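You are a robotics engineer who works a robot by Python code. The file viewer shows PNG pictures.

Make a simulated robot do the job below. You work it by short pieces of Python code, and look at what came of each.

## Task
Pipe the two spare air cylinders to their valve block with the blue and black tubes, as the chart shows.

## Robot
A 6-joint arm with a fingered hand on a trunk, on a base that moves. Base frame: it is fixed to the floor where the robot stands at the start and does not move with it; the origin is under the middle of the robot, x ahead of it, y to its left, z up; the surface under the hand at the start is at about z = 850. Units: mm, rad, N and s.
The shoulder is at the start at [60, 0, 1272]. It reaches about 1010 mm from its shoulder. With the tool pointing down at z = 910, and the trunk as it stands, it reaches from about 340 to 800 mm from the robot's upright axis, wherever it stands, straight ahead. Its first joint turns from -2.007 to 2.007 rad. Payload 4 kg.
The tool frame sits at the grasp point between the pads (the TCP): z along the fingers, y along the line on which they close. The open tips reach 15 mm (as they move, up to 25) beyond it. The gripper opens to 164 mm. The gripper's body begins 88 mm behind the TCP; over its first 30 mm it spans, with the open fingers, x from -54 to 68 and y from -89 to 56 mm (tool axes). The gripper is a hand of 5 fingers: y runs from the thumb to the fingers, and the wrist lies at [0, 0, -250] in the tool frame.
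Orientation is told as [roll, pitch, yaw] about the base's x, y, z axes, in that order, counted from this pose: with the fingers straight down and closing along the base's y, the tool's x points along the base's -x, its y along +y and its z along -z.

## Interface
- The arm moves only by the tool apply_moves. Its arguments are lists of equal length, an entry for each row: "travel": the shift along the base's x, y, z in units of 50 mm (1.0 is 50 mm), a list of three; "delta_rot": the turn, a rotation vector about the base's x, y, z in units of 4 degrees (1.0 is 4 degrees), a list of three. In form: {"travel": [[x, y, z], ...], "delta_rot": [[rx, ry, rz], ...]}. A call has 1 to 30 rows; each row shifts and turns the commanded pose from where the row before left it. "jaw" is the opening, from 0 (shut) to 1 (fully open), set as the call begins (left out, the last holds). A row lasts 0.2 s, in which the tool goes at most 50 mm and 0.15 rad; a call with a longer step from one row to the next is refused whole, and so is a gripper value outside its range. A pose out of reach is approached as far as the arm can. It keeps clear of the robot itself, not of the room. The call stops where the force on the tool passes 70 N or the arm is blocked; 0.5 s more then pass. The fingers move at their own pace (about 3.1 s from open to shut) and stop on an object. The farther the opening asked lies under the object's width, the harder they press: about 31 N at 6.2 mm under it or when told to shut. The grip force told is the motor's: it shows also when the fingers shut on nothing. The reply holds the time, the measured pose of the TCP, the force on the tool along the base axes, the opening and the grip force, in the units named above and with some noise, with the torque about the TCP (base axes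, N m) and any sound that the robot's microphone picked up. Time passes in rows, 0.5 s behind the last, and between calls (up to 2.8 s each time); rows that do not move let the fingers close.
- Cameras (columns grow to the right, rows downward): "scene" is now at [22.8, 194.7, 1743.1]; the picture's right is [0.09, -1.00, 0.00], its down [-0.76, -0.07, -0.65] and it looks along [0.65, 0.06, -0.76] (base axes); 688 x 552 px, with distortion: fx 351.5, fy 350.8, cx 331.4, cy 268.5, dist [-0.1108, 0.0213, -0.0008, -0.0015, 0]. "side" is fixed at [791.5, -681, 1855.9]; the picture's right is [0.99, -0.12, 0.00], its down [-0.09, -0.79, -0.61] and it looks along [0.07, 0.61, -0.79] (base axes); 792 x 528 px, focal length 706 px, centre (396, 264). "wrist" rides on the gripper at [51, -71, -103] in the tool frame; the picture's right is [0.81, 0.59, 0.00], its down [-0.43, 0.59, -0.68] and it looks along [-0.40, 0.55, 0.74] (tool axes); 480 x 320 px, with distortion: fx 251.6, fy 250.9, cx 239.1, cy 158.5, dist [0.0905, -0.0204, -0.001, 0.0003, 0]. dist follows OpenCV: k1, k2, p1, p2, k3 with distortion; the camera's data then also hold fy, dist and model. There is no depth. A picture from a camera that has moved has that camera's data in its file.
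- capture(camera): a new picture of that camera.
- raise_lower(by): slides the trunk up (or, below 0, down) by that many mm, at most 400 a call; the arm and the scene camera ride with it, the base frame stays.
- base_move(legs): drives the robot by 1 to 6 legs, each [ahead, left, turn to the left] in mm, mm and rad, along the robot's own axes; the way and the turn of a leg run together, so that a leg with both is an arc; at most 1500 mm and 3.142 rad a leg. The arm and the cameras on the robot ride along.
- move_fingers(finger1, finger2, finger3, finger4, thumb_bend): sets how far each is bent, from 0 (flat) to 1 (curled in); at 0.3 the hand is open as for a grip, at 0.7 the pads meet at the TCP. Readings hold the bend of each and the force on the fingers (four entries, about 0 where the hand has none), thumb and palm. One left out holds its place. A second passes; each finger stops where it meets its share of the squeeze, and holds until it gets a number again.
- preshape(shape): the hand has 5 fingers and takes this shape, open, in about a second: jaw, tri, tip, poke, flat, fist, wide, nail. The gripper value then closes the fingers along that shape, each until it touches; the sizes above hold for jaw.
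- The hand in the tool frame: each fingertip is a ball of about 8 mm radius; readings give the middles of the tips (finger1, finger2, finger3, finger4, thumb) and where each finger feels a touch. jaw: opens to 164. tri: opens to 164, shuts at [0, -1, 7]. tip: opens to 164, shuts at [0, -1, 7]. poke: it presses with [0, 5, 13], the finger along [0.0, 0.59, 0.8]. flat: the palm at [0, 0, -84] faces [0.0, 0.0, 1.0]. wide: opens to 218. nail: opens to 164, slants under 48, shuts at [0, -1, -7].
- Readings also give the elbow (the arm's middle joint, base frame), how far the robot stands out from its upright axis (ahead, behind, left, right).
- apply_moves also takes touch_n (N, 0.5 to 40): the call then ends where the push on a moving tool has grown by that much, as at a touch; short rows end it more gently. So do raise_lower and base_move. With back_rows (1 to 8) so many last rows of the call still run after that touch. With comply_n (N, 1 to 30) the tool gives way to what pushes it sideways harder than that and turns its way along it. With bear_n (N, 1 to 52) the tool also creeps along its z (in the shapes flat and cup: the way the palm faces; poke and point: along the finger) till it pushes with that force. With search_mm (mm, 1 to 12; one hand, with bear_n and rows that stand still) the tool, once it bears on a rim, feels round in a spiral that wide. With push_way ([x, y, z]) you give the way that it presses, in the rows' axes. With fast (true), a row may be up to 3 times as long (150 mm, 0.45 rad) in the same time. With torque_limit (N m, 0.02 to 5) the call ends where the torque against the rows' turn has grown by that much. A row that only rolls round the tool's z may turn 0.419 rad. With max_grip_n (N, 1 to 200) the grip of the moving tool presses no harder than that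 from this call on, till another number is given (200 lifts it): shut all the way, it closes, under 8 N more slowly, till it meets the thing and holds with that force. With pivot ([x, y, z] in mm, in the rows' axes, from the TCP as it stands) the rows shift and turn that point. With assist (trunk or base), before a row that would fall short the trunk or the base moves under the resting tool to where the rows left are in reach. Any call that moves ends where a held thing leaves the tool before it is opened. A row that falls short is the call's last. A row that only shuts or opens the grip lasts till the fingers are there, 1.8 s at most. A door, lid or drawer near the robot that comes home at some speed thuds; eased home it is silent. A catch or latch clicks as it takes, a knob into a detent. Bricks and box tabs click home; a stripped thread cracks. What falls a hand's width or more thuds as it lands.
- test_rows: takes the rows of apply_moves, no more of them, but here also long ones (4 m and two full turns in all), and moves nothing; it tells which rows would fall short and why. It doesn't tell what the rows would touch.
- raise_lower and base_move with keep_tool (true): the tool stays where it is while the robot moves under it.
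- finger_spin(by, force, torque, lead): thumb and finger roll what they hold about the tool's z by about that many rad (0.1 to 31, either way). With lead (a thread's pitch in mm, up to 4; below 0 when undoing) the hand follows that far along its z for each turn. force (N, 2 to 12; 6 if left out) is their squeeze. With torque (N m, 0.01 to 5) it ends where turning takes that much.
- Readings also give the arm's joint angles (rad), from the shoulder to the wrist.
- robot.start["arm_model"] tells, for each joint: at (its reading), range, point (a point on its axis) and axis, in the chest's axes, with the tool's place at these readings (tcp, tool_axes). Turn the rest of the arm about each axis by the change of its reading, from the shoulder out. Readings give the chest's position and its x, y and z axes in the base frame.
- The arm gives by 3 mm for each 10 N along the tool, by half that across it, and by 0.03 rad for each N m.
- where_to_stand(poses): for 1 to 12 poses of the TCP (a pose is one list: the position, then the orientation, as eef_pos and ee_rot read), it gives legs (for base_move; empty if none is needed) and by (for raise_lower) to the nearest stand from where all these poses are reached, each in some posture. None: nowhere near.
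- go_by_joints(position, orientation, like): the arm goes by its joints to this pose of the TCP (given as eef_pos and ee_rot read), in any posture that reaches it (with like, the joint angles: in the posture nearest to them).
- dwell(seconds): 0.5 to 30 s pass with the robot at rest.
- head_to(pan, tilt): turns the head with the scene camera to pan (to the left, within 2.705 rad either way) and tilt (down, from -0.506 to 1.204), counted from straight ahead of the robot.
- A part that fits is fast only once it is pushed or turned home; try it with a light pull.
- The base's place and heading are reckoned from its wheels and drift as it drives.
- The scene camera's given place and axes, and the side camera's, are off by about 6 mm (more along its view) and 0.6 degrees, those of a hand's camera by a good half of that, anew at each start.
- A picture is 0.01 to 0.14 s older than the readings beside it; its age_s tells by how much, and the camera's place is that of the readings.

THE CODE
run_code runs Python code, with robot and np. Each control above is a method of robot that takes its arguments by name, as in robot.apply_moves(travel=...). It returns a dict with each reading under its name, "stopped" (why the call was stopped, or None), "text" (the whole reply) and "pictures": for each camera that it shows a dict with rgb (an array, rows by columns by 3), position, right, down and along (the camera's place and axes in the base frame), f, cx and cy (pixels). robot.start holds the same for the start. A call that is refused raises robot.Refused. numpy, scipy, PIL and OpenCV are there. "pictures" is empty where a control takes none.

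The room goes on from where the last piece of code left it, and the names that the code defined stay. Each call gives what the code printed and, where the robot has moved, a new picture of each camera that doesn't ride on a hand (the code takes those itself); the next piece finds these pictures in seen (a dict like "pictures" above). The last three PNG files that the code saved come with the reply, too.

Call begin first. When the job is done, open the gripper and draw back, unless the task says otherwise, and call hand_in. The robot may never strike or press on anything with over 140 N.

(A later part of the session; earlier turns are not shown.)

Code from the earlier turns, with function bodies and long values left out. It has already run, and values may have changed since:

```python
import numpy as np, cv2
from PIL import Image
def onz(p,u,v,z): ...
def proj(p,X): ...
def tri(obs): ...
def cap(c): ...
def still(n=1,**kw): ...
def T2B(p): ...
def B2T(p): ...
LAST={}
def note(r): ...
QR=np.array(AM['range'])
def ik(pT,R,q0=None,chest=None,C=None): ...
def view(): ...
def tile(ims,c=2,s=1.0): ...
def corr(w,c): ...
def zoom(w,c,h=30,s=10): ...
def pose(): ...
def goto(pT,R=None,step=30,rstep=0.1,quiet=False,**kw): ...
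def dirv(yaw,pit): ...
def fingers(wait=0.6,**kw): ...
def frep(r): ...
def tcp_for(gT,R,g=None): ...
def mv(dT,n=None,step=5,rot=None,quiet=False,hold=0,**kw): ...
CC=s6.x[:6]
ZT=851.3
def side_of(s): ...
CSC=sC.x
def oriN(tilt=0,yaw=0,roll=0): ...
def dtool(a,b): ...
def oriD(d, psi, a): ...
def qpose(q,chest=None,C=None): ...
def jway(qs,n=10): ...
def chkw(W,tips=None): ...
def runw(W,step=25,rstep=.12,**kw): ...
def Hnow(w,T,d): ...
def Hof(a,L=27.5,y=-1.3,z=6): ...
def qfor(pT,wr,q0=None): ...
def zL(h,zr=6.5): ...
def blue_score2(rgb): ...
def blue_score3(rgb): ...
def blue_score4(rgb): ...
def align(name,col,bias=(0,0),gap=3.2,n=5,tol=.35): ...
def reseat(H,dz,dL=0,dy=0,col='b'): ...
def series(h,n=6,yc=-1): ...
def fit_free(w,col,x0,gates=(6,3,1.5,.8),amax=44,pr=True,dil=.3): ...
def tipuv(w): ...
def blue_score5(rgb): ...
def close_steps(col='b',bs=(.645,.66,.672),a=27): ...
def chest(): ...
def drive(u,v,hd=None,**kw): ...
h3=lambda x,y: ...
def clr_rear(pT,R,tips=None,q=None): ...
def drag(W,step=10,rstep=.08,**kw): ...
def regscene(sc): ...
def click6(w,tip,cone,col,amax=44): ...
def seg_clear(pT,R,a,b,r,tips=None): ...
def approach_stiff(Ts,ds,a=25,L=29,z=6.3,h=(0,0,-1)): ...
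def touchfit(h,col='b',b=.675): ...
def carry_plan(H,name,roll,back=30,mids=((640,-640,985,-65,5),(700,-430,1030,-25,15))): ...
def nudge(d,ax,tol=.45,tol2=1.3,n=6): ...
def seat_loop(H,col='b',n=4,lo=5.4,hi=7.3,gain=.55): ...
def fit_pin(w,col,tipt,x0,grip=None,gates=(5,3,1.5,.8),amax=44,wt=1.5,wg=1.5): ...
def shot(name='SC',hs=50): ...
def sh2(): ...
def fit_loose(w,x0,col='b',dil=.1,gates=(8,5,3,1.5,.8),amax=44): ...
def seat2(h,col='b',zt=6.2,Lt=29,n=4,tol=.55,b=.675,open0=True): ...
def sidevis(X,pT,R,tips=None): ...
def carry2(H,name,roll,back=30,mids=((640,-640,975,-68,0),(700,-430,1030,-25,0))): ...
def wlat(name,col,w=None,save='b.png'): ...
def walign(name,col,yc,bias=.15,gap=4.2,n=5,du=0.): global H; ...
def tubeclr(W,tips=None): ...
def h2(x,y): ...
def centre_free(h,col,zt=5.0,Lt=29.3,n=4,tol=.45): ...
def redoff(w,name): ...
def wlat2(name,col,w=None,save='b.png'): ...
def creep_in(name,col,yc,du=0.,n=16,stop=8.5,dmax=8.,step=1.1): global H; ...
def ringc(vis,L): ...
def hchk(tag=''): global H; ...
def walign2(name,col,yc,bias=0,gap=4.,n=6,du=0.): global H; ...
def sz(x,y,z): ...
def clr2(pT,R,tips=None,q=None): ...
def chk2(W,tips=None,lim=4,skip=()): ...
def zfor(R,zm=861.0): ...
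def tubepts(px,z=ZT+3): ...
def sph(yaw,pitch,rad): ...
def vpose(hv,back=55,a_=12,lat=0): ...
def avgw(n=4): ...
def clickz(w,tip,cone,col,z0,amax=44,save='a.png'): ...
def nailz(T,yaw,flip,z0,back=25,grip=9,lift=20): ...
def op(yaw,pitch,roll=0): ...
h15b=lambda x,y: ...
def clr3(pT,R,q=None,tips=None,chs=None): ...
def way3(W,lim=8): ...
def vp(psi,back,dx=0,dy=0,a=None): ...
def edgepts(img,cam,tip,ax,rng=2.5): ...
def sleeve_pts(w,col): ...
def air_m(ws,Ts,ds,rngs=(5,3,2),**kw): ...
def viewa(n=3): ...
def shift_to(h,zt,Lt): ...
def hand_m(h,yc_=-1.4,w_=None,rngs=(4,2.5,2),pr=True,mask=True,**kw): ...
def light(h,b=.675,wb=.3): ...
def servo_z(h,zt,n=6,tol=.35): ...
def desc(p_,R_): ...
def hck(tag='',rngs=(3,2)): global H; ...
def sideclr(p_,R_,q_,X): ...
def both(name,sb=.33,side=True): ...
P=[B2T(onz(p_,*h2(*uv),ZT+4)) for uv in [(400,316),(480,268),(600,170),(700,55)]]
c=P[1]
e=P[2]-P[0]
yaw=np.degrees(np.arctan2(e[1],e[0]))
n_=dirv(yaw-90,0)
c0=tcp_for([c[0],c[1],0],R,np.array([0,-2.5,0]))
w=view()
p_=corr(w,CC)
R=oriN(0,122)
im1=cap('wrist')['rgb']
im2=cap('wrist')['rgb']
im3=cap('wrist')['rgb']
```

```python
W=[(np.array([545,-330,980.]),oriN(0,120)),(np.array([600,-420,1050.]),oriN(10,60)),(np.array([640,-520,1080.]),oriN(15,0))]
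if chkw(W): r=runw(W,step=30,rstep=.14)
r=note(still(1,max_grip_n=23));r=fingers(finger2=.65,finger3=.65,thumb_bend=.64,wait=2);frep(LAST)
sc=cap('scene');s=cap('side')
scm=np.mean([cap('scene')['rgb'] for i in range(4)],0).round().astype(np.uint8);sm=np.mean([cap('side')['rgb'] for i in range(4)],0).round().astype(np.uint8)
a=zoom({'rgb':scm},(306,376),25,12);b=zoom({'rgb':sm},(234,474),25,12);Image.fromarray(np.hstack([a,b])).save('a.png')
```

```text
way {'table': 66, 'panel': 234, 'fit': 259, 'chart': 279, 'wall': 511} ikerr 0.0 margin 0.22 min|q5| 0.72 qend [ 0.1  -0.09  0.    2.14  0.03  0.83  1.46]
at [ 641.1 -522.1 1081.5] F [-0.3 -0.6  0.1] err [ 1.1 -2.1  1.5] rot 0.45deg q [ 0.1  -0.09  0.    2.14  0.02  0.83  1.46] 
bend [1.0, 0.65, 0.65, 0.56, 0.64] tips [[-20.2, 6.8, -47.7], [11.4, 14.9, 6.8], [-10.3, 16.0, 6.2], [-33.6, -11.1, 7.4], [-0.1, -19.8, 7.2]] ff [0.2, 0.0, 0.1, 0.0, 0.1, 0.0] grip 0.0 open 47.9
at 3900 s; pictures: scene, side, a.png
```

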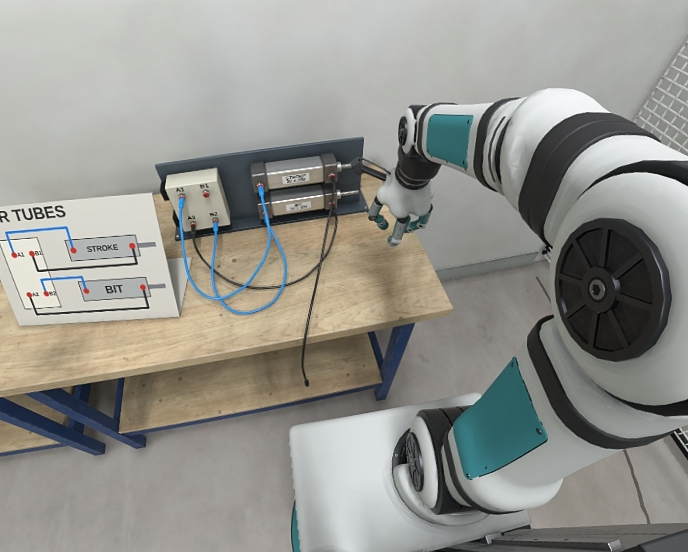

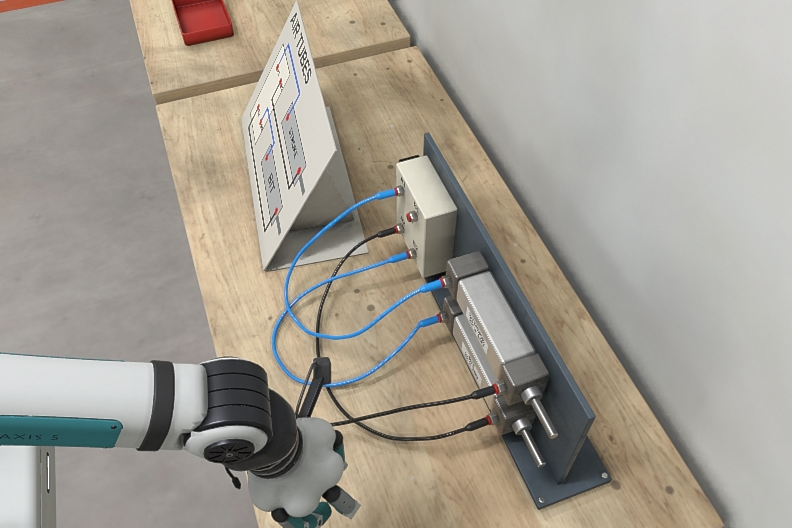

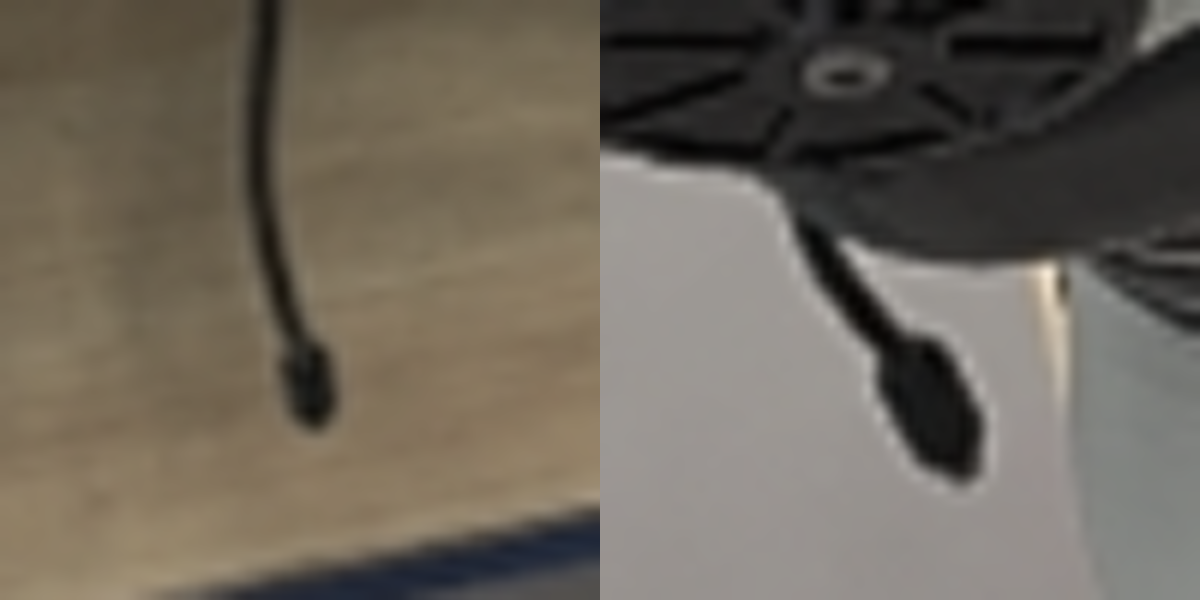

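```python
psc=corr(sc,CSC);ps=side_of(s)
Xt,e1=tri([(psc,306.8,386.5),(ps,238.8,488.8)]);Xc,e2=tri([(psc,305.8,379.3),(ps,233.5,477.5)]);Xt=B2T(Xt);Xc=B2T(Xc);print(Xt.round(),e1,Xc.round(),e2)
print([l for l in LAST['text'].split('\n') if 'stands' in l or 'ahead' in l]);print(chest())
ds=np.array([0,0,-1.]);Hg=Hof(20,29.3,-1.3,6)
for cu,cv,cz in [(-90,-490,1048),(-90,-530,1048),(-60,-540,1048),(-90,-490,1118)]:
  for psi in (-30,-20,-10):
    R_=oriD(ds,psi,20);p_=tcp_for(Xt,R_,Hg[:3]);chs=T2B(np.array([cu,cv,cz],float));C=np.array(LAST['chest axes']).T
    q_,e=ik(p_,R_,[-.7,1.2,0,1.5,-1.55,.95,1.55],chs,C);print((cu,cv,cz),psi,q_.round(2),round(e,1),clr3(p_,R_,q_,chs=chs))
print(QR)
```

```text
[ 496. -295.  620.] [4.22, 4.22] [ 496. -295.  675.] [4.05, 4.05]
['stands out: [545.0, 337.0, 308.0, 308.0]']
(array([ 135.34, -485.  , 1117.7 ]), np.float64(0.6721603958240443))
(-90, -490, 1048) -30 [-0.77  1.23  0.    1.75 -1.77  1.18  1.4 ] 0.0 {'top': 99, 'frame': 32}
(-90, -490, 1048) -20 [-0.73  1.21  0.    1.87 -2.02  1.19  1.5 ] 0.0 {'top': 98, 'frame': 35}
(-90, -490, 1048) -10 [-0.68  1.19  0.    1.96 -2.28  1.23  1.58] 0.0 {'top': 98, 'frame': 35}
(-90, -530, 1048) -30 [-0.83  1.25  0.    1.65 -1.69  1.18  1.32] 0.0 {'top': 99, 'frame': 32}
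(-90, -530, 1048) -20 [-0.8   1.22  0.    1.78 -1.93  1.17  1.43] 0.0 {'top': 98, 'frame': 35}
(-90, -530, 1048) -10 [-0.75  1.2   0.    1.89 -2.19  1.19  1.53] 0.0 {'top': 98, 'frame': 35}
(-60, -540, 1048) -30 [-0.89  1.24  0.    1.69 -1.64  1.2   1.35] 0.0 {'top': 99, 'frame': 32}
(-60, -540, 1048) -20 [-0.87  1.21  0.    1.82 -1.87  1.19  1.46] 0.0 {'top': 98, 'frame': 35}
(-60, -540, 1048) -10 [-0.82  1.2   0.    1.93 -2.13  1.21  1.56] 0.0 {'top': 98, 'frame': 35}
(-90, -490, 1118) -30 [-0.77  1.42  0.    1.58 -1.78  1.19  1.42] 0.0 {'top': 99, 'frame': 32}
(-90, -490, 1118) -20 [-0.73  1.4   0.    1.7  -2.03  1.2   1.53] 0.0 {'top': 98, 'frame': 35}
(-90, -490, 1118) -10 [-0.68  1.39  0.    1.79 -2.29  1.25  1.6 ] 0.0 {'top': 98, 'frame': 35}
[[-1.95  1.95]
 [-0.31  2.71]
 [ 0.    0.  ]
 [ 0.03  2.57]
 [-2.86  2.86]
 [-1.41  1.41]
 [-3.    3.  ]]
at 3900 s; pictures: none, as the robot has not moved
```

```python
r=drive(-90,-490);r=note(robot.raise_lower(by=-70));print(chest(),pose()[0],LAST['joint angles'])
sc=cap('scene');o=regscene(sc)
```

```text
chest [ -92. -491. 1118.] hd 0.6 
(array([ -93.61, -490.98, 1048.3 ]), np.float64(0.5845209662352856)) [ 412.14 -528.37 1012.65] [0.108, -0.094, 0.0, 2.14, 0.035, 0.838, 1.45]
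B1 [-30.4   8.    0. ] 2.0
at 3903 s; pictures: scene, side
```

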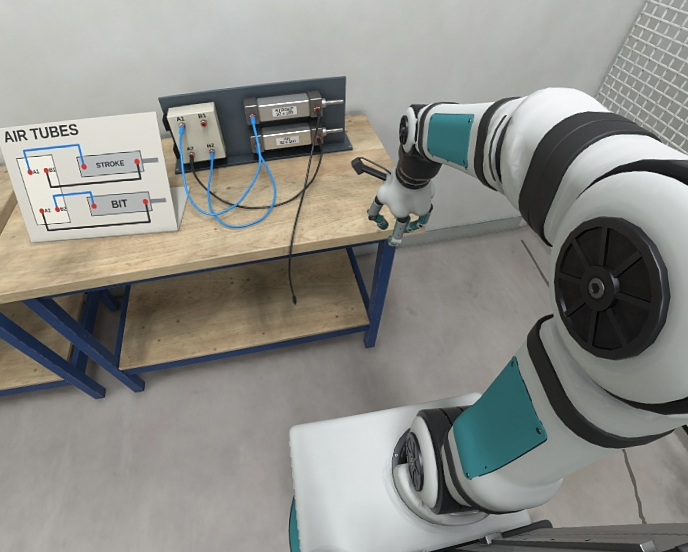

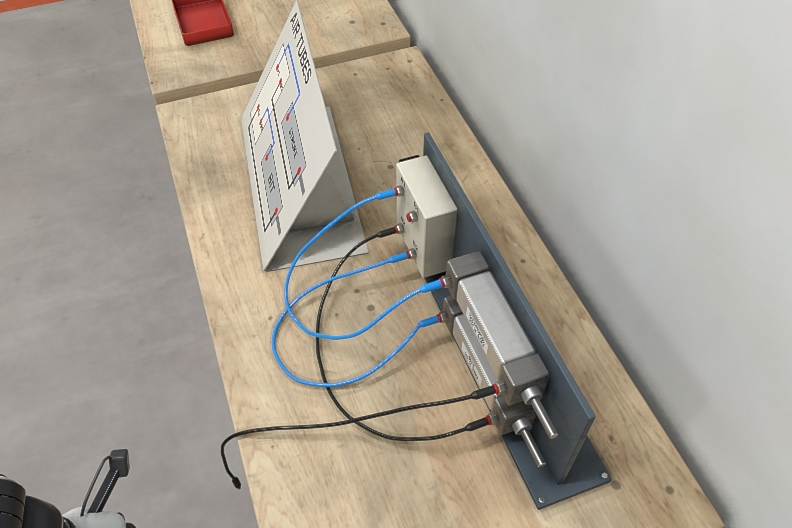

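```python
s=cap('side');ps=side_of(s);psc=corr(sc,CSC)
def dense(P,n=12):
    P=np.array(P,float);return np.vstack([np.linspace(a,b,n,endpoint=False) for a,b in zip(P[:-1],P[1:])]+[P[-1:]])
cS=dense([(298,215),(294,235),(292,250),(290,263),(289.5,276),(291.5,289),(294,297),(295.5,304),(296,307)])
TB=[]
for uv in [(270,429),(248,431),(235,434),(226,440),(222.5,450),(226,466),(233.5,477.5),(238.8,488.8)]:
    c=[tri([(psc,*a),(ps,*uv)]) for a in cS];k=np.argmin([x[1][0] for x in c]);TB.append(B2T(c[k][0]));print(uv,cS[k].round(),TB[-1].round(),c[k][1])
Xt,e1=tri([(psc,295.5,304.5),(ps,238.8,488.8)]);Xt=B2T(Xt);print(Xt.round(),e1)
```

```text
(270, 429) [298. 215.] [ 586. -335.  895.] [1.76, 1.76]
(248, 431) [297. 220.] [ 556. -332.  906.] [0.18, 0.18]
(235, 434) [295. 228.] [ 537. -326.  897.] [0.22, 0.22]
(226, 440) [293. 242.] [ 519. -316.  866.] [0.05, 0.05]
(222.5, 450) [290. 261.] [ 505. -304.  813.] [0.17, 0.17]
(226, 466) [290. 281.] [ 497. -296.  735.] [0.22, 0.22]
(233.5, 477.5) [292. 291.] [ 500. -297.  685.] [0.27, 0.27]
(238.8, 488.8) [294. 299.] [ 501. -300.  642.] [0.26, 0.26]
[ 496. -297.  622.] [4.99, 4.99]
at 3903 s; pictures: none, as the robot has not moved
```

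```python
TB[-1]=np.array([499,-298,628.]);TUBE=np.vstack([np.linspace(a,b,8) for a,b in zip(TB[:-1],TB[1:])])
Ts=TB[-1].copy();ds=np.array([0,0,-1.]);Rg=oriD(ds,-18,20);pg=tcp_for(Ts,Rg,Hg[:3]);Z=B2T(Rg[:,2]);Y=B2T(Rg[:,1]);X=B2T(Rg[:,0])
qa=qfor([400,-400,960],(-.3,.8,1.55));qb=qfor([400,-320,880],(-.9,.85,1.55));qc=qfor([395,-285,770],(-1.6,1.05,1.55))
W=[qpose(qa),qpose(qb),qpose(qc),(pg-Z*85,Rg)]
if way3(W):
    r=runw(W,step=25,rstep=.12);w1=viewa();Image.fromarray(cv2.resize(w1['rgb'],None,fx=2,fy=2)).save('a.png');print(proj(corr(w1,CC),T2B(Ts))*2)
```

```text
way {'top': 21, 'frame': 70} tube 11 ikerr 0.0 margin -1.50 min|q5| 0.80 [-0.9   1.09  0.    2.04  4.37  1.22  1.56]
at 3903 s; pictures: none, as the robot has not moved
```

```python
qe,e=ik(pg-Z*85,Rg,[-.7,1.2,0,1.9,-2,1.2,1.5]);print(qe.round(2),e)
qa=qfor([390,-420,960],(-.3,.8,1.55));qb=qfor([370,-340,880],(-.9,.85,1.55),qa);qc=qfor([370,-290,770],(-1.6,1.05,1.55),qb)
for q_ in (qa,qb,qc): print(q_.round(2))
W=jway([LAST['joint angles'],qa,qb,qc,qe]);print(len(W))
if way3(W):
    r=runw(W,step=25,rstep=.12);w1=viewa();Image.fromarray(cv2.resize(w1['rgb'],None,fx=2,fy=2)).save('a.png');print(proj(corr(w1,CC),T2B(Ts))*2)
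```

```text
[-0.9   1.09  0.    2.04 -1.92  1.22  1.56] 2.1857871471083043e-13
[-0.28 -0.02  0.    2.21 -0.3   0.8   1.55]
[-0.7   0.25  0.    2.24 -0.9   0.85  1.55]
[-0.95  0.74  0.    2.24 -1.6   1.05  1.55]
10
way {'top': 110, 'frame': 107} tube 58 ikerr 0.0 margin 0.20 min|q5| 0.80 [-0.9   1.09  0.    2.05 -1.92  1.22  1.56]
at [ 419.  -270.5  687.1] F [-0.1 -0.3  0.2] err [ 1.  -0.1 -1.3] rot 0.37deg q [-0.9   1.09  0.    2.05 -1.92  1.22  1.57] 
[538.08 100.68]
at 3911 s; pictures: scene, side, a.png
```

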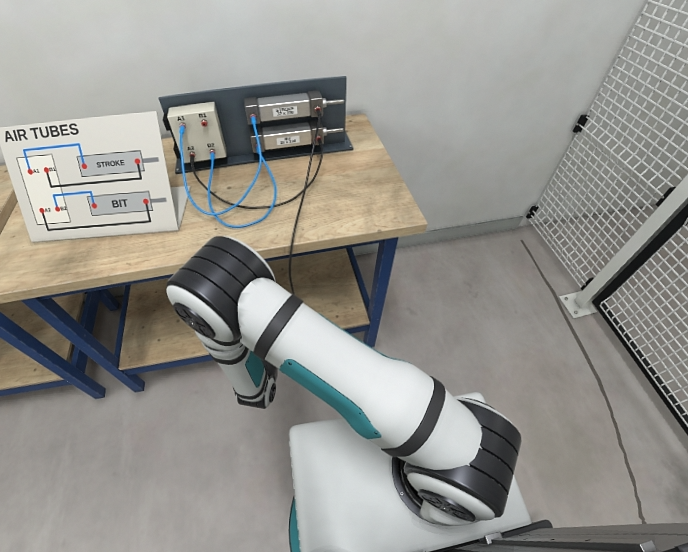

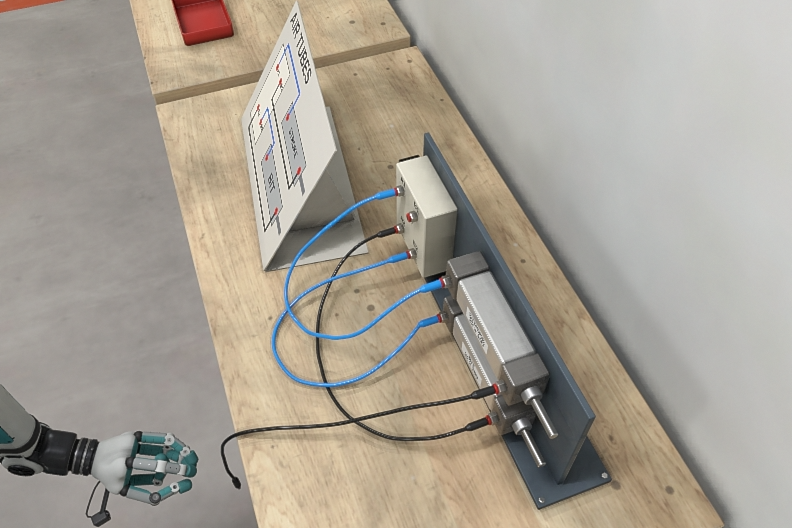

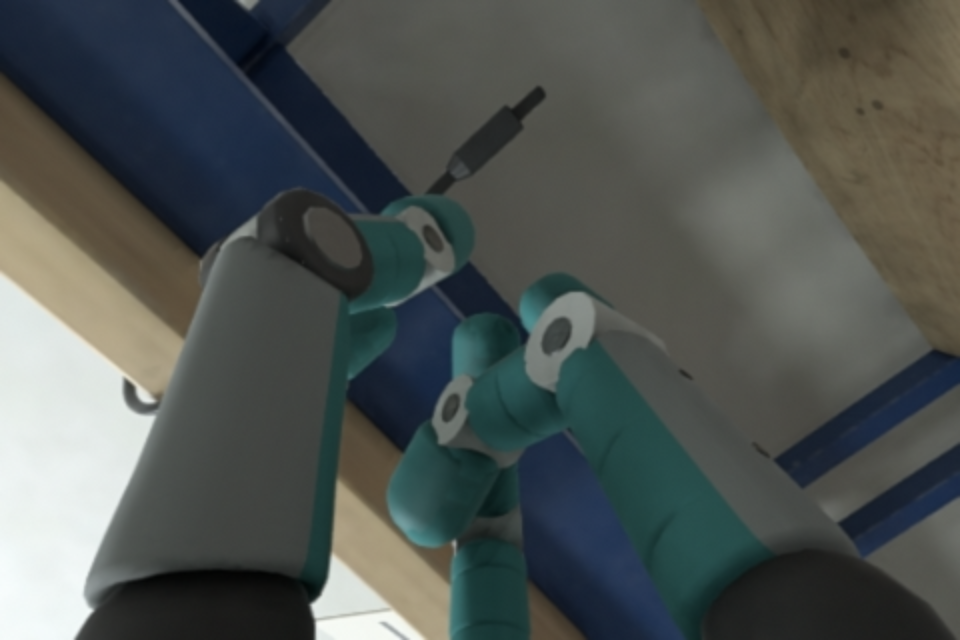

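```python
p1=corr(w1,CC);Xa,ea=tri([(p1,*h2(541,90)),(ps,238.8,488.8)]);print(B2T(Xa).round(1),ea)
ws=[w1]
for off in (-60*Z-45*Y-25*X,-50*Z-3*Y-10*X):
    W=[(pg+off,Rg)]
    if way3(W): r=runw(W,step=15);still(2);ws.append(viewa())
tile(ws,3).save('b.png')
for w_ in ws: print(proj(corr(w_,CC),T2B(Ts)).round(1))
```

```text
[ 499.  -297.5  626.2] [3.18, 3.18]
way {'top': 96, 'frame': 95} tube 44 ikerr 0.0 margin 0.17 min|q5| 1.22 [-0.77  1.04  0.    2.15 -2.06  1.24  1.62]
at [ 433.5 -324.4  704. ] F [ 0.6  0.1 -0.6] err [-1.1 -1.4  0.6] rot 0.45deg q [-0.76  1.03  0.    2.16 -2.07  1.24  1.61] 
way {'top': 94, 'frame': 75} tube 24 ikerr 0.0 margin 0.18 min|q5| 1.21 [-0.81  1.1   0.    2.01 -2.    1.21  1.54]
at [ 451.3 -280.7  685.8] F [ 0.8 -0.1 -0.3] err [-0.3  3.7 -0. ] rot 0.35deg q [-0.81  1.1   0.    2.01 -1.99  1.22  1.54] 
[269.   50.3]
[333.5  92.1]
[288.   58.5]
at 3916 s; pictures: scene, side, b.png
```

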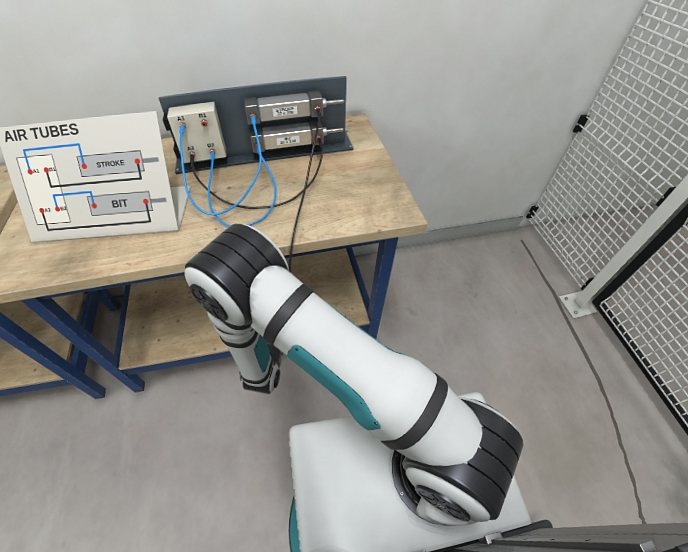

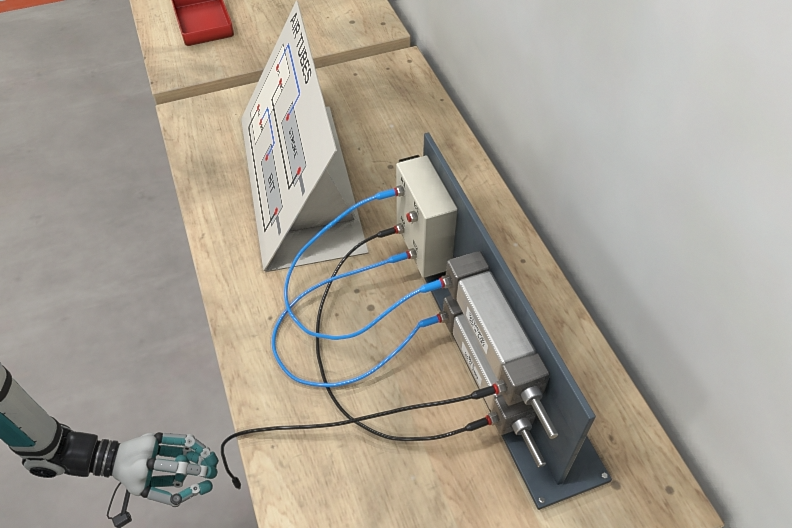

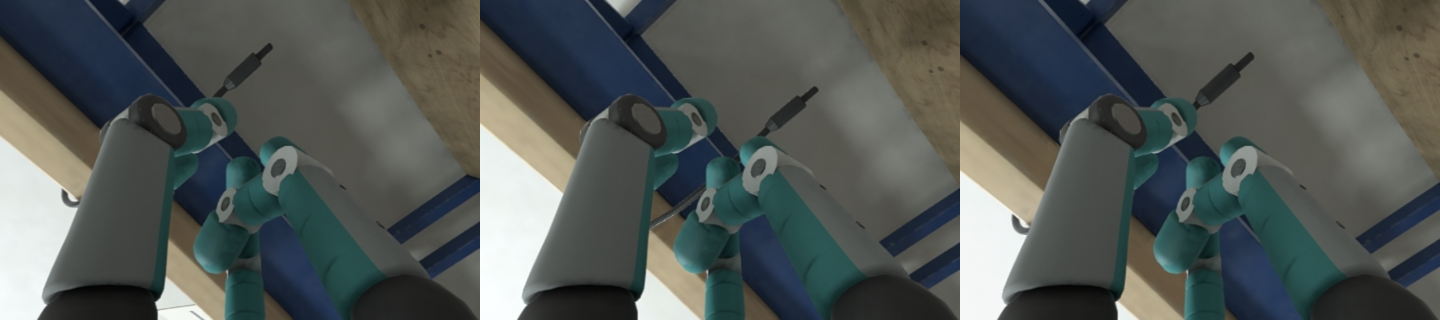

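```python
pp=[corr(w_,CC) for w_ in ws]
Xa,ea=tri([(pp[0],270.3,44.8),(pp[1],335.5,88.5),(pp[2],291.5,54.5)]);Xb,eb=tri([(pp[0],224.5,88),(pp[1],288.5,130),(pp[2],238.5,104)]);Xa=B2T(Xa);Xb=B2T(Xb);print(Xa.round(1),ea,Xb.round(1),eb,np.linalg.norm(Xa-Xb))
Ts,ds=air_m(ws,Xa,(Xa-Xb)/np.linalg.norm(Xa-Xb),rngs=(4,2.5,2))
```

```text
[ 497.4 -299.6  625.5] [0.86, 0.47, 0.99] [ 493.1 -299.2  671.7] [1.0, 0.34, 1.32] 46.3386052055291
air: tip [ 498.5 -299.3  624.8] dir [ 0.01  0.   -1.  ] n [99, 99, 99] shift [-0.1  0.8  0.1 -0.1  0.1 -0.2  0.2 -0.9  0.1 -0.3]
air: tip [ 498.8 -299.2  624.7] dir [ 0.01  0.   -1.  ] n [99, 99, 99] shift [-0.1  0.8  0.1 -0.1  0.  -0.2  0.2 -0.9  0.1 -0.3]
air: tip [ 498.8 -299.2  624.7] dir [ 0.01  0.   -1.  ] n [99, 99, 99] shift [-0.1  0.8  0.1 -0.1  0.  -0.2  0.2 -0.8  0.1 -0.3]
at 3916 s; pictures: a.png
```

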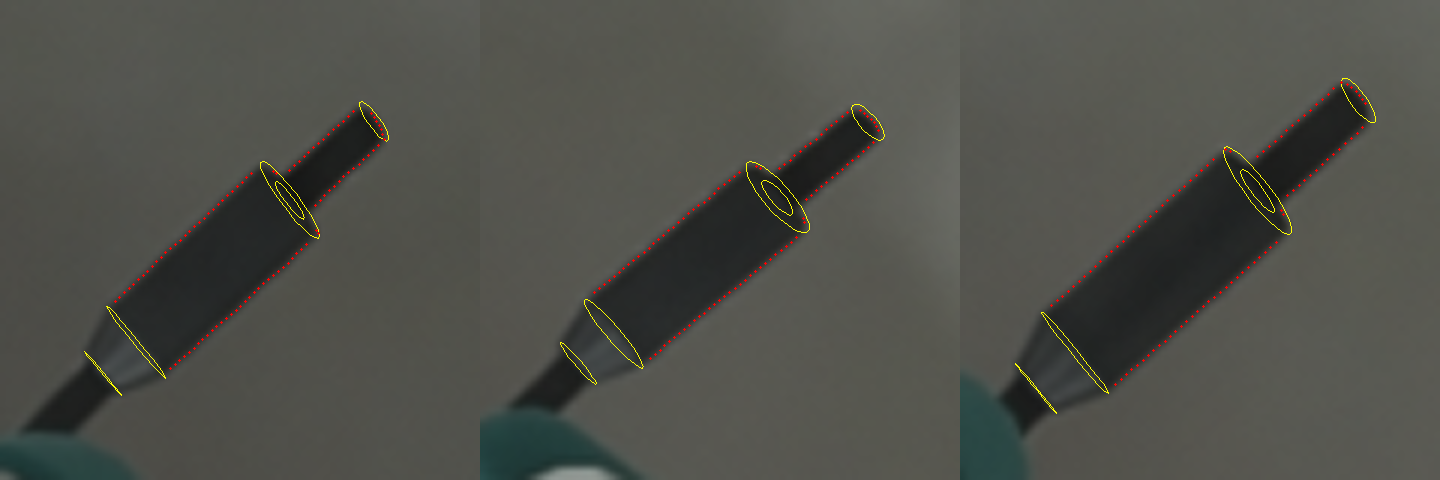

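```python
r=fingers(finger4=.5,wait=1.5)
Hg=Hof(18,29.3,-1.5,7.5);Rg=oriD(ds,-18,18);pg=tcp_for(Ts,Rg,Hg[:3]);Z=B2T(Rg[:,2]);Y=B2T(Rg[:,1]);X=B2T(Rg[:,0])
way3([(pg-Z*28,Rg),(pg,Rg)])
r=goto(pg-Z*28,Rg,step=8);still(3);w4=viewa();Ts,ds=air_m(ws+[w4],Ts,ds,rngs=(3,2),save=None)
pg=tcp_for(Ts,Rg,Hg[:3]);r=goto(pg-Z*10,Rg,step=4);still(2);r=goto(pg-Z*2,Rg,step=2);still(3)
w=viewa();h=Hnow(w,Ts,ds);print(h.round(1),zL(h));h,im=hand_m(h,h[1]-h[0]*np.tan(np.radians(h[4])),w,wb=.3);print(zL(h));Image.fromarray(im).save('a.png')
```

```text
way {'top': 87, 'frame': 35} tube 5 ikerr 0.0 margin 0.16 min|q5| 1.23 [-0.72  1.22  0.    1.88 -2.08  1.24  1.53]
at [ 467.2 -289.5  664.3] F [-0.5 -0.2 -0.4] err [ 0.4 -2.1 -0.4] rot 0.15deg q [-0.78  1.19  0.    1.94 -2.04  1.26  1.56] 
air: tip [ 498.4 -299.5  624.9] dir [ 0.01  0.   -1.  ] n [99, 99, 99, 88] shift [-0.1  0.6  0.2 -0.1 -0.1 -0.1  0.1 -1.1  0.1 -0.   0.6 -0.1 -0.3]
air: tip [ 498.3 -299.5  624.9] dir [ 0.01  0.   -1.  ] n [99, 99, 97, 88] shift [-0.1  0.6  0.2 -0.1 -0.1 -0.1  0.2 -1.1  0.1 -0.   0.6 -0.1 -0.3]
at [ 482.8 -292.8  656.8] F [0.8 0.6 0.2] err [ 0.2  0.2 -2.6] rot 0.16deg q [-0.74  1.22  0.    1.9  -2.07  1.25  1.55] 
at [ 489.6 -297.5  658.3] F [0.6 0.5 0.5] err [-0.2 -2.1  1.3] rot 0.15deg q [-0.72  1.21  0.    1.89 -2.09  1.25  1.54] 
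[29.2  0.4 18.6 17.9  0.1] (np.float64(9.186040550337275), np.float64(31.512330507515994))
in hand: tip [28.4  0.5 19.9] a 18.9 b 0.4 axis at x=0 [ 0.   0.3 10.2] len 30.0 n 192 dil -0.11
(np.float64(10.18480323837914), np.float64(31.209872582413507))
at 3925 s; pictures: scene, side, a.png
```

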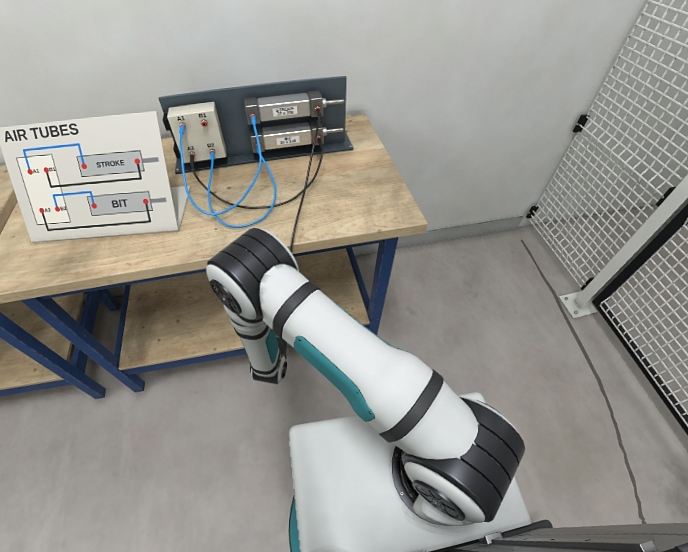

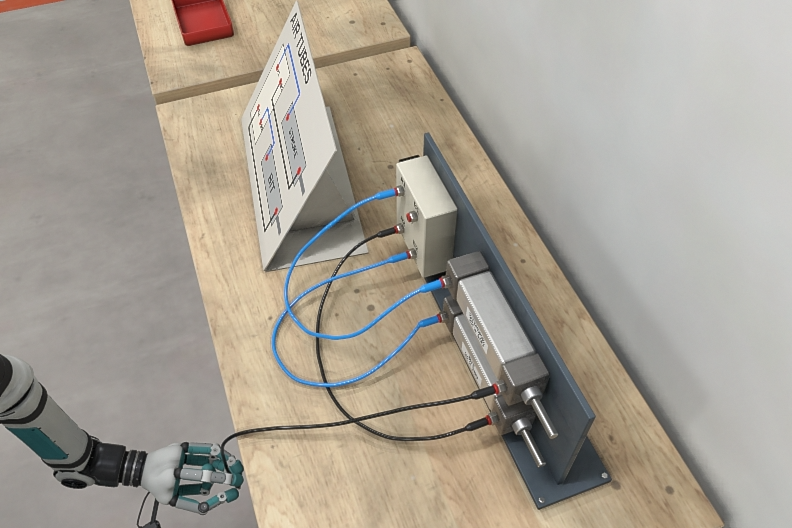

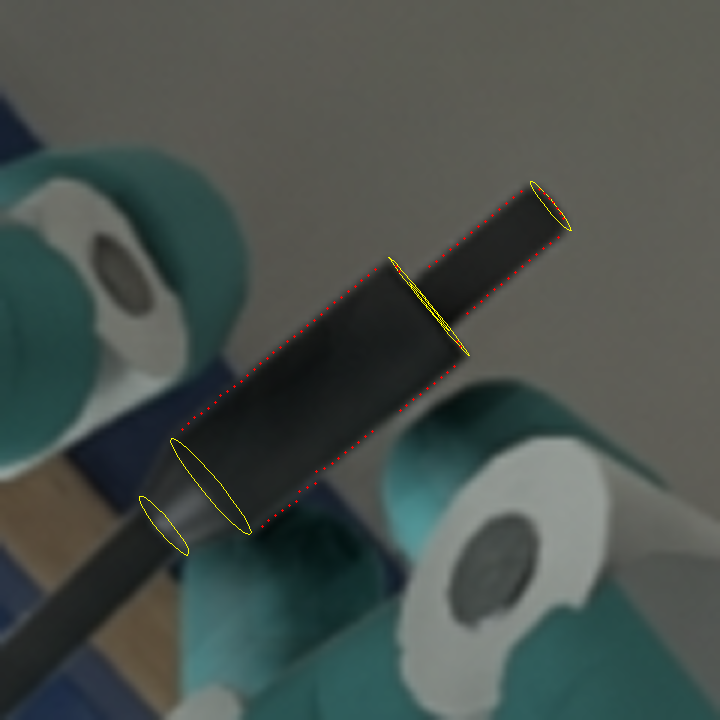

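```python
R=pose()[1];a=np.radians(h[3]);perp=B2T(R@np.array([-np.sin(a),0,np.cos(a)]));axT=B2T(R@dtool(h[3],0))
nudge(perp*3.0+axT*1.7+Y*1.7,perp,tol=.4,tol2=1.0)
w=viewa();h0=Hnow(w,Ts,ds);print(h0.round(1),zL(h0));h,im=hand_m(h0,-1.4,w,wb=.3);print(zL(h))
h=servo_z(h,6.6)
h,yc=light(h)
```

```text
nudge 5 left [ 0.1  0.7 -0.1]
[28.8 -0.6 15.1 17.8 -0. ] (np.float64(5.8094256286460055), np.float64(29.999413092065428))
in hand: tip [28.4 -0.9 14.7] a 20.5 b 1.2 axis at x=0 [ 0.  -1.5  4.1] len 30.4 n 194 dil -0.09
(np.float64(4.087110883055814), np.float64(29.52269383263416))
  z 5.0 L 29.3 [ 490.5 -297.1  655.7]
  z 5.8 L 30.2 [ 489.4 -296.3  657.8]
  z 7.6 L 30.2 [ 489.4 -296.1  658.2]
  z 5.7 L 30.9 [ 490.4 -297.3  658.8]
  z 7.6 L 30.9 [ 488.  -295.1  659.1]
  z 7.6 L 30.9 [ 488.  -295.1  659. ]
in hand: tip [28.8 -1.2 17.6] a 19.9 b 0.4 axis at x=0 [ 0.  -1.4  7.2] len 30.7 n 158 dil -0.14
   at .664: z 7.2 L 30.9
tips [[8.1, 11.2, 6.5], [-7.8, 11.6, 7.1], [-0.2, -15.1, 6.9]] [0.1, 0.9, 0.8] yc -1.9 [None, None, [-6.9, 3.8, 4.1], None, [-0.7, -7.8, 5.3]]
in hand: tip [27.1 -1.3 19.8] a 27.3 b 1.1 axis at x=0 [ 0.  -1.9  5.8] len 30.5 n 150 dil -0.16
z 5.8 L 30.2
at 3951 s; pictures: scene, side, a.png
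```

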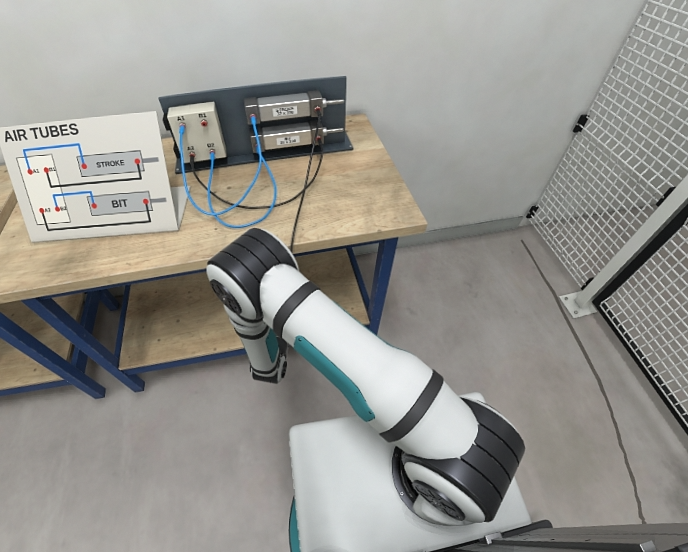

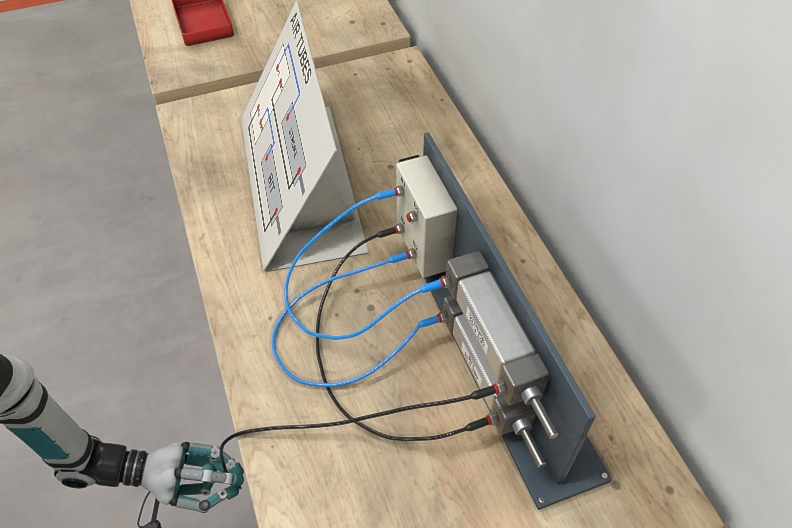

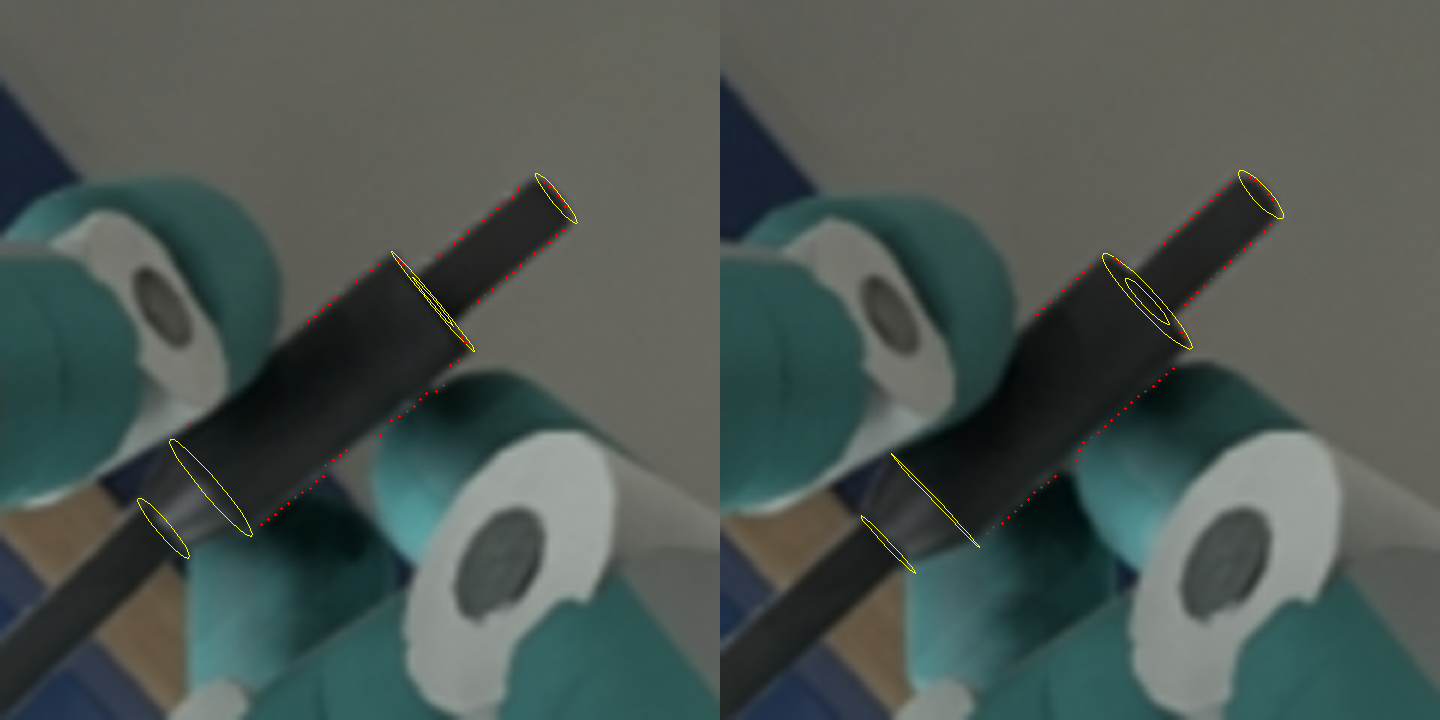

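```python
r=fingers(finger2=.65,finger3=.65,thumb_bend=.64,wait=2.5)
Hg=Hof(11,29.3,-1.5,8.0);Rg=oriD(ds,-18,11);pg=tcp_for(Ts,Rg,Hg[:3])
if way3([(pg,Rg)]):
    r=goto(pg,Rg,step=2,rstep=.03);still(4);note(robot.dwell(seconds=2))
    w=viewa();h0=Hnow(w,Ts,ds);print(h0.round(1),zL(h0));h,im=hand_m(h0,-1.4,w,wb=.3);print(zL(h))
    h=servo_z(h,6.8,n=5,tol=.5)
    h,yc=light(h)
```

```text
way {'top': 92, 'frame': 36} tube 4 ikerr 0.0 margin 0.04 min|q5| 1.28 [-0.74  1.3   0.    1.82 -2.07  1.38  1.56]
at [ 493.8 -298.6  654.5] F [ 0.6  1.  -0.4] err [ 2.8 -2.9 -1.2] rot 0.27deg q [-0.73  1.3   0.    1.82 -2.09  1.38  1.56] 
[28.2  0.5 10.1 11.3  0.1] (np.float64(4.474890371853753), np.float64(28.319045439368086))
in hand: tip [26.9 -0.4 11.9] a 20.8 b 2.2 axis at x=0 [ 0.  -1.5  1.7] len 28.8 n 196 dil -0.10
(np.float64(1.6789507432562623), np.float64(27.11800579246543))
  z 7.3 L 26.6 [ 490.9 -295.7  653.7]
in hand: tip [24.8 -0.8 16. ] a 19.8 b 1.3 axis at x=0 [ 0.  -1.4  7.1] len 26.3 n 162 dil -0.10
   at .664: z 7.1 L 26.5
tips [[8.5, 10.1, 6.3], [-8.8, 9.1, 6.9], [-0.1, -15.8, 4.7]] [0.6, 0.7, 1.0] yc -3.1 [None, [7.2, 2.6, 6.8], [-7.8, 3.7, 5.6], None, [-1.0, -8.6, 6.2]]
in hand: tip [24.9 -2.4 14.9] a 20.1 b 1.6 axis at x=0 [ 0.  -3.1  5.7] len 26.6 n 150 dil -0.20
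z 5.7 L 26.3
at 3968 s; pictures: scene, side, a.png
```

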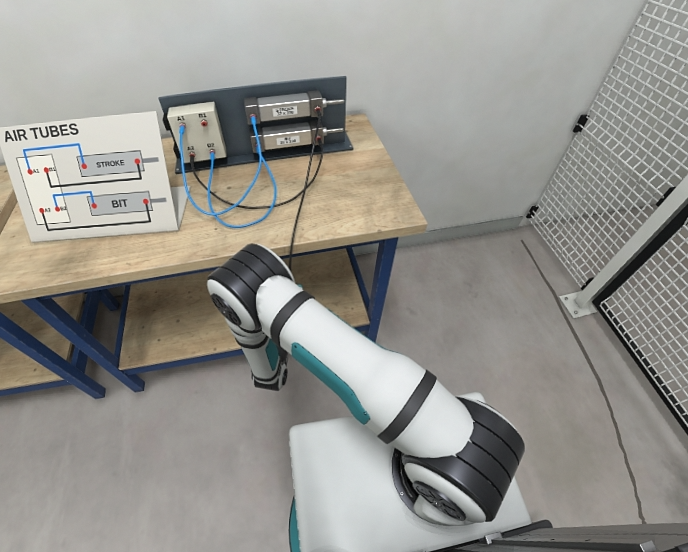

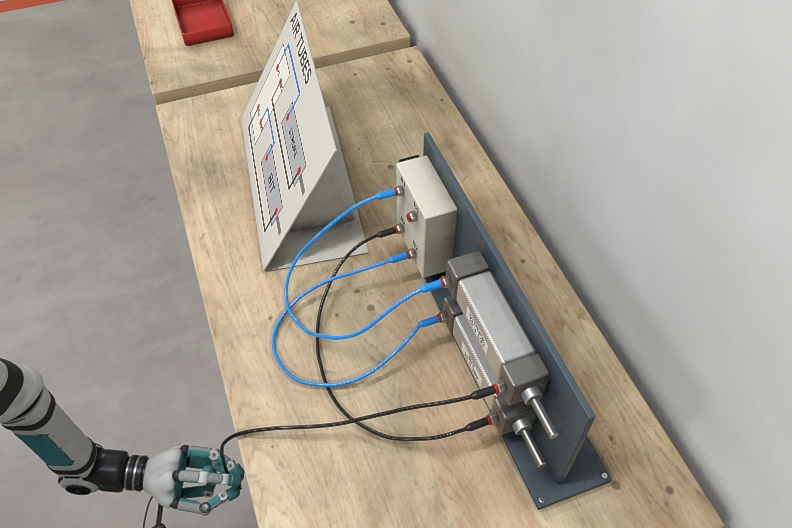

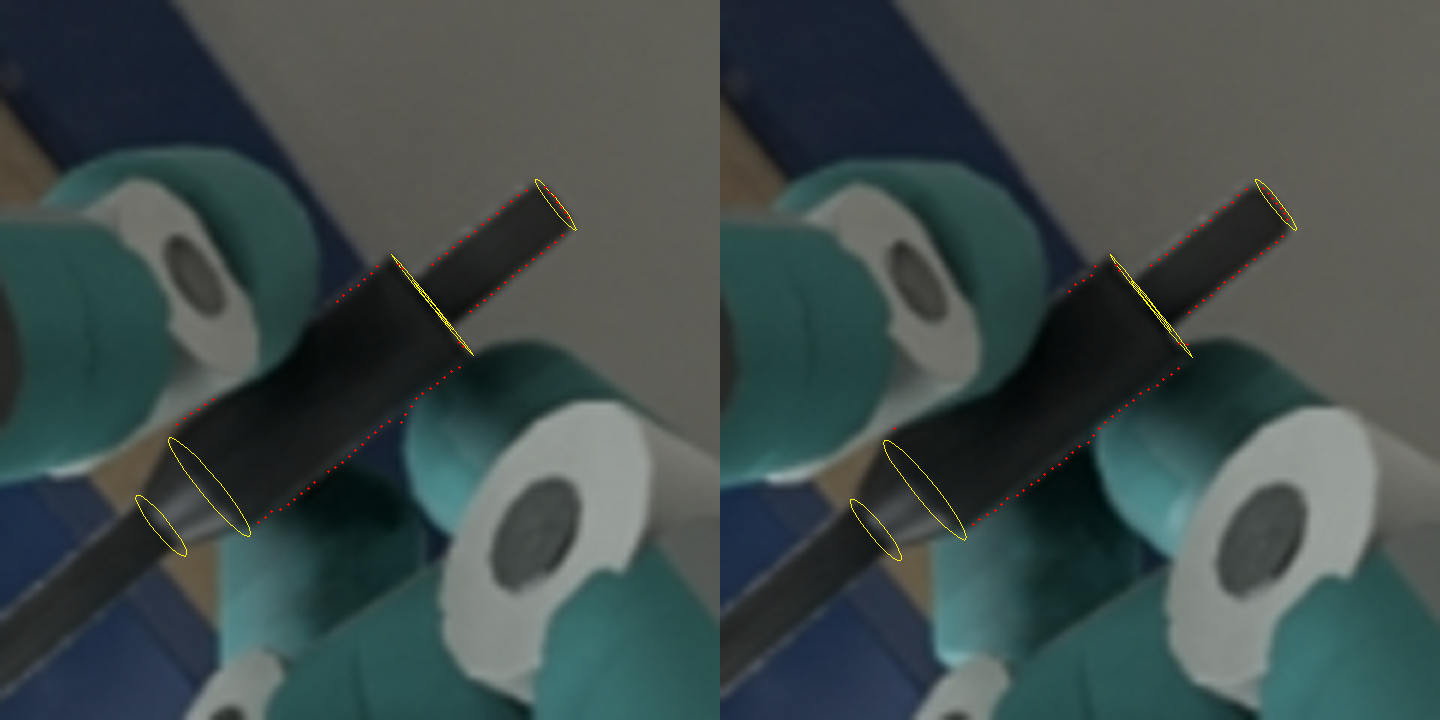

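```python
r=fingers(finger2=.655,finger3=.655,thumb_bend=.65,wait=2.0)
r=mv([0,0,2.6],step=1,hold=4);w=viewa();h[:3]+=dtool(*h[3:])*2.6;h,im=hand_m(h,-1.4,w,wb=.3);print(zL(h))
h=servo_z(h,7.0,n=5,tol=.6)
h,yc=light(h)
```

```text
at [ 491.4 -297.   655.7] F [ 0.3 -0.7  0.8] q [-0.74  1.3   0.    1.83 -2.08  1.38  1.56] 
in hand: tip [27.8 -0.6 15.8] a 20.2 b 1.7 axis at x=0 [ 0.  -1.5  5.6] len 29.6 n 194 dil -0.10
(np.float64(5.612472735846353), np.float64(29.286594750639892))
  z 8.3 L 29.8 [ 489.6 -296.1  656.6]
  z 5.8 L 29.5 [ 490.8 -297.2  656. ]
  z 6.6 L 30.4 [ 491.8 -295.9  656.9]
in hand: tip [28.6 -0.9 16.5] a 19.4 b 0.9 axis at x=0 [ 0.  -1.4  6.5] len 30.3 n 168 dil -0.10
   at .664: z 6.5 L 30.3
tips [[8.2, 11.4, 5.5], [-7.1, 10.9, 6.0], [-0.2, -15.2, 8.1]] [0.8, 0.3, 0.9] yc -2.0 [None, [7.1, 4.4, 8.3], [-5.9, 4.9, 5.0], None, [1.2, -7.9, 6.6]]
in hand: tip [28.4 -1.6 17.1] a 21.8 b 0.8 axis at x=0 [ 0.  -2.1  5.7] len 30.6 n 156 dil -0.20
z 5.7 L 30.3
at 3986 s; pictures: scene, side, a.png
```

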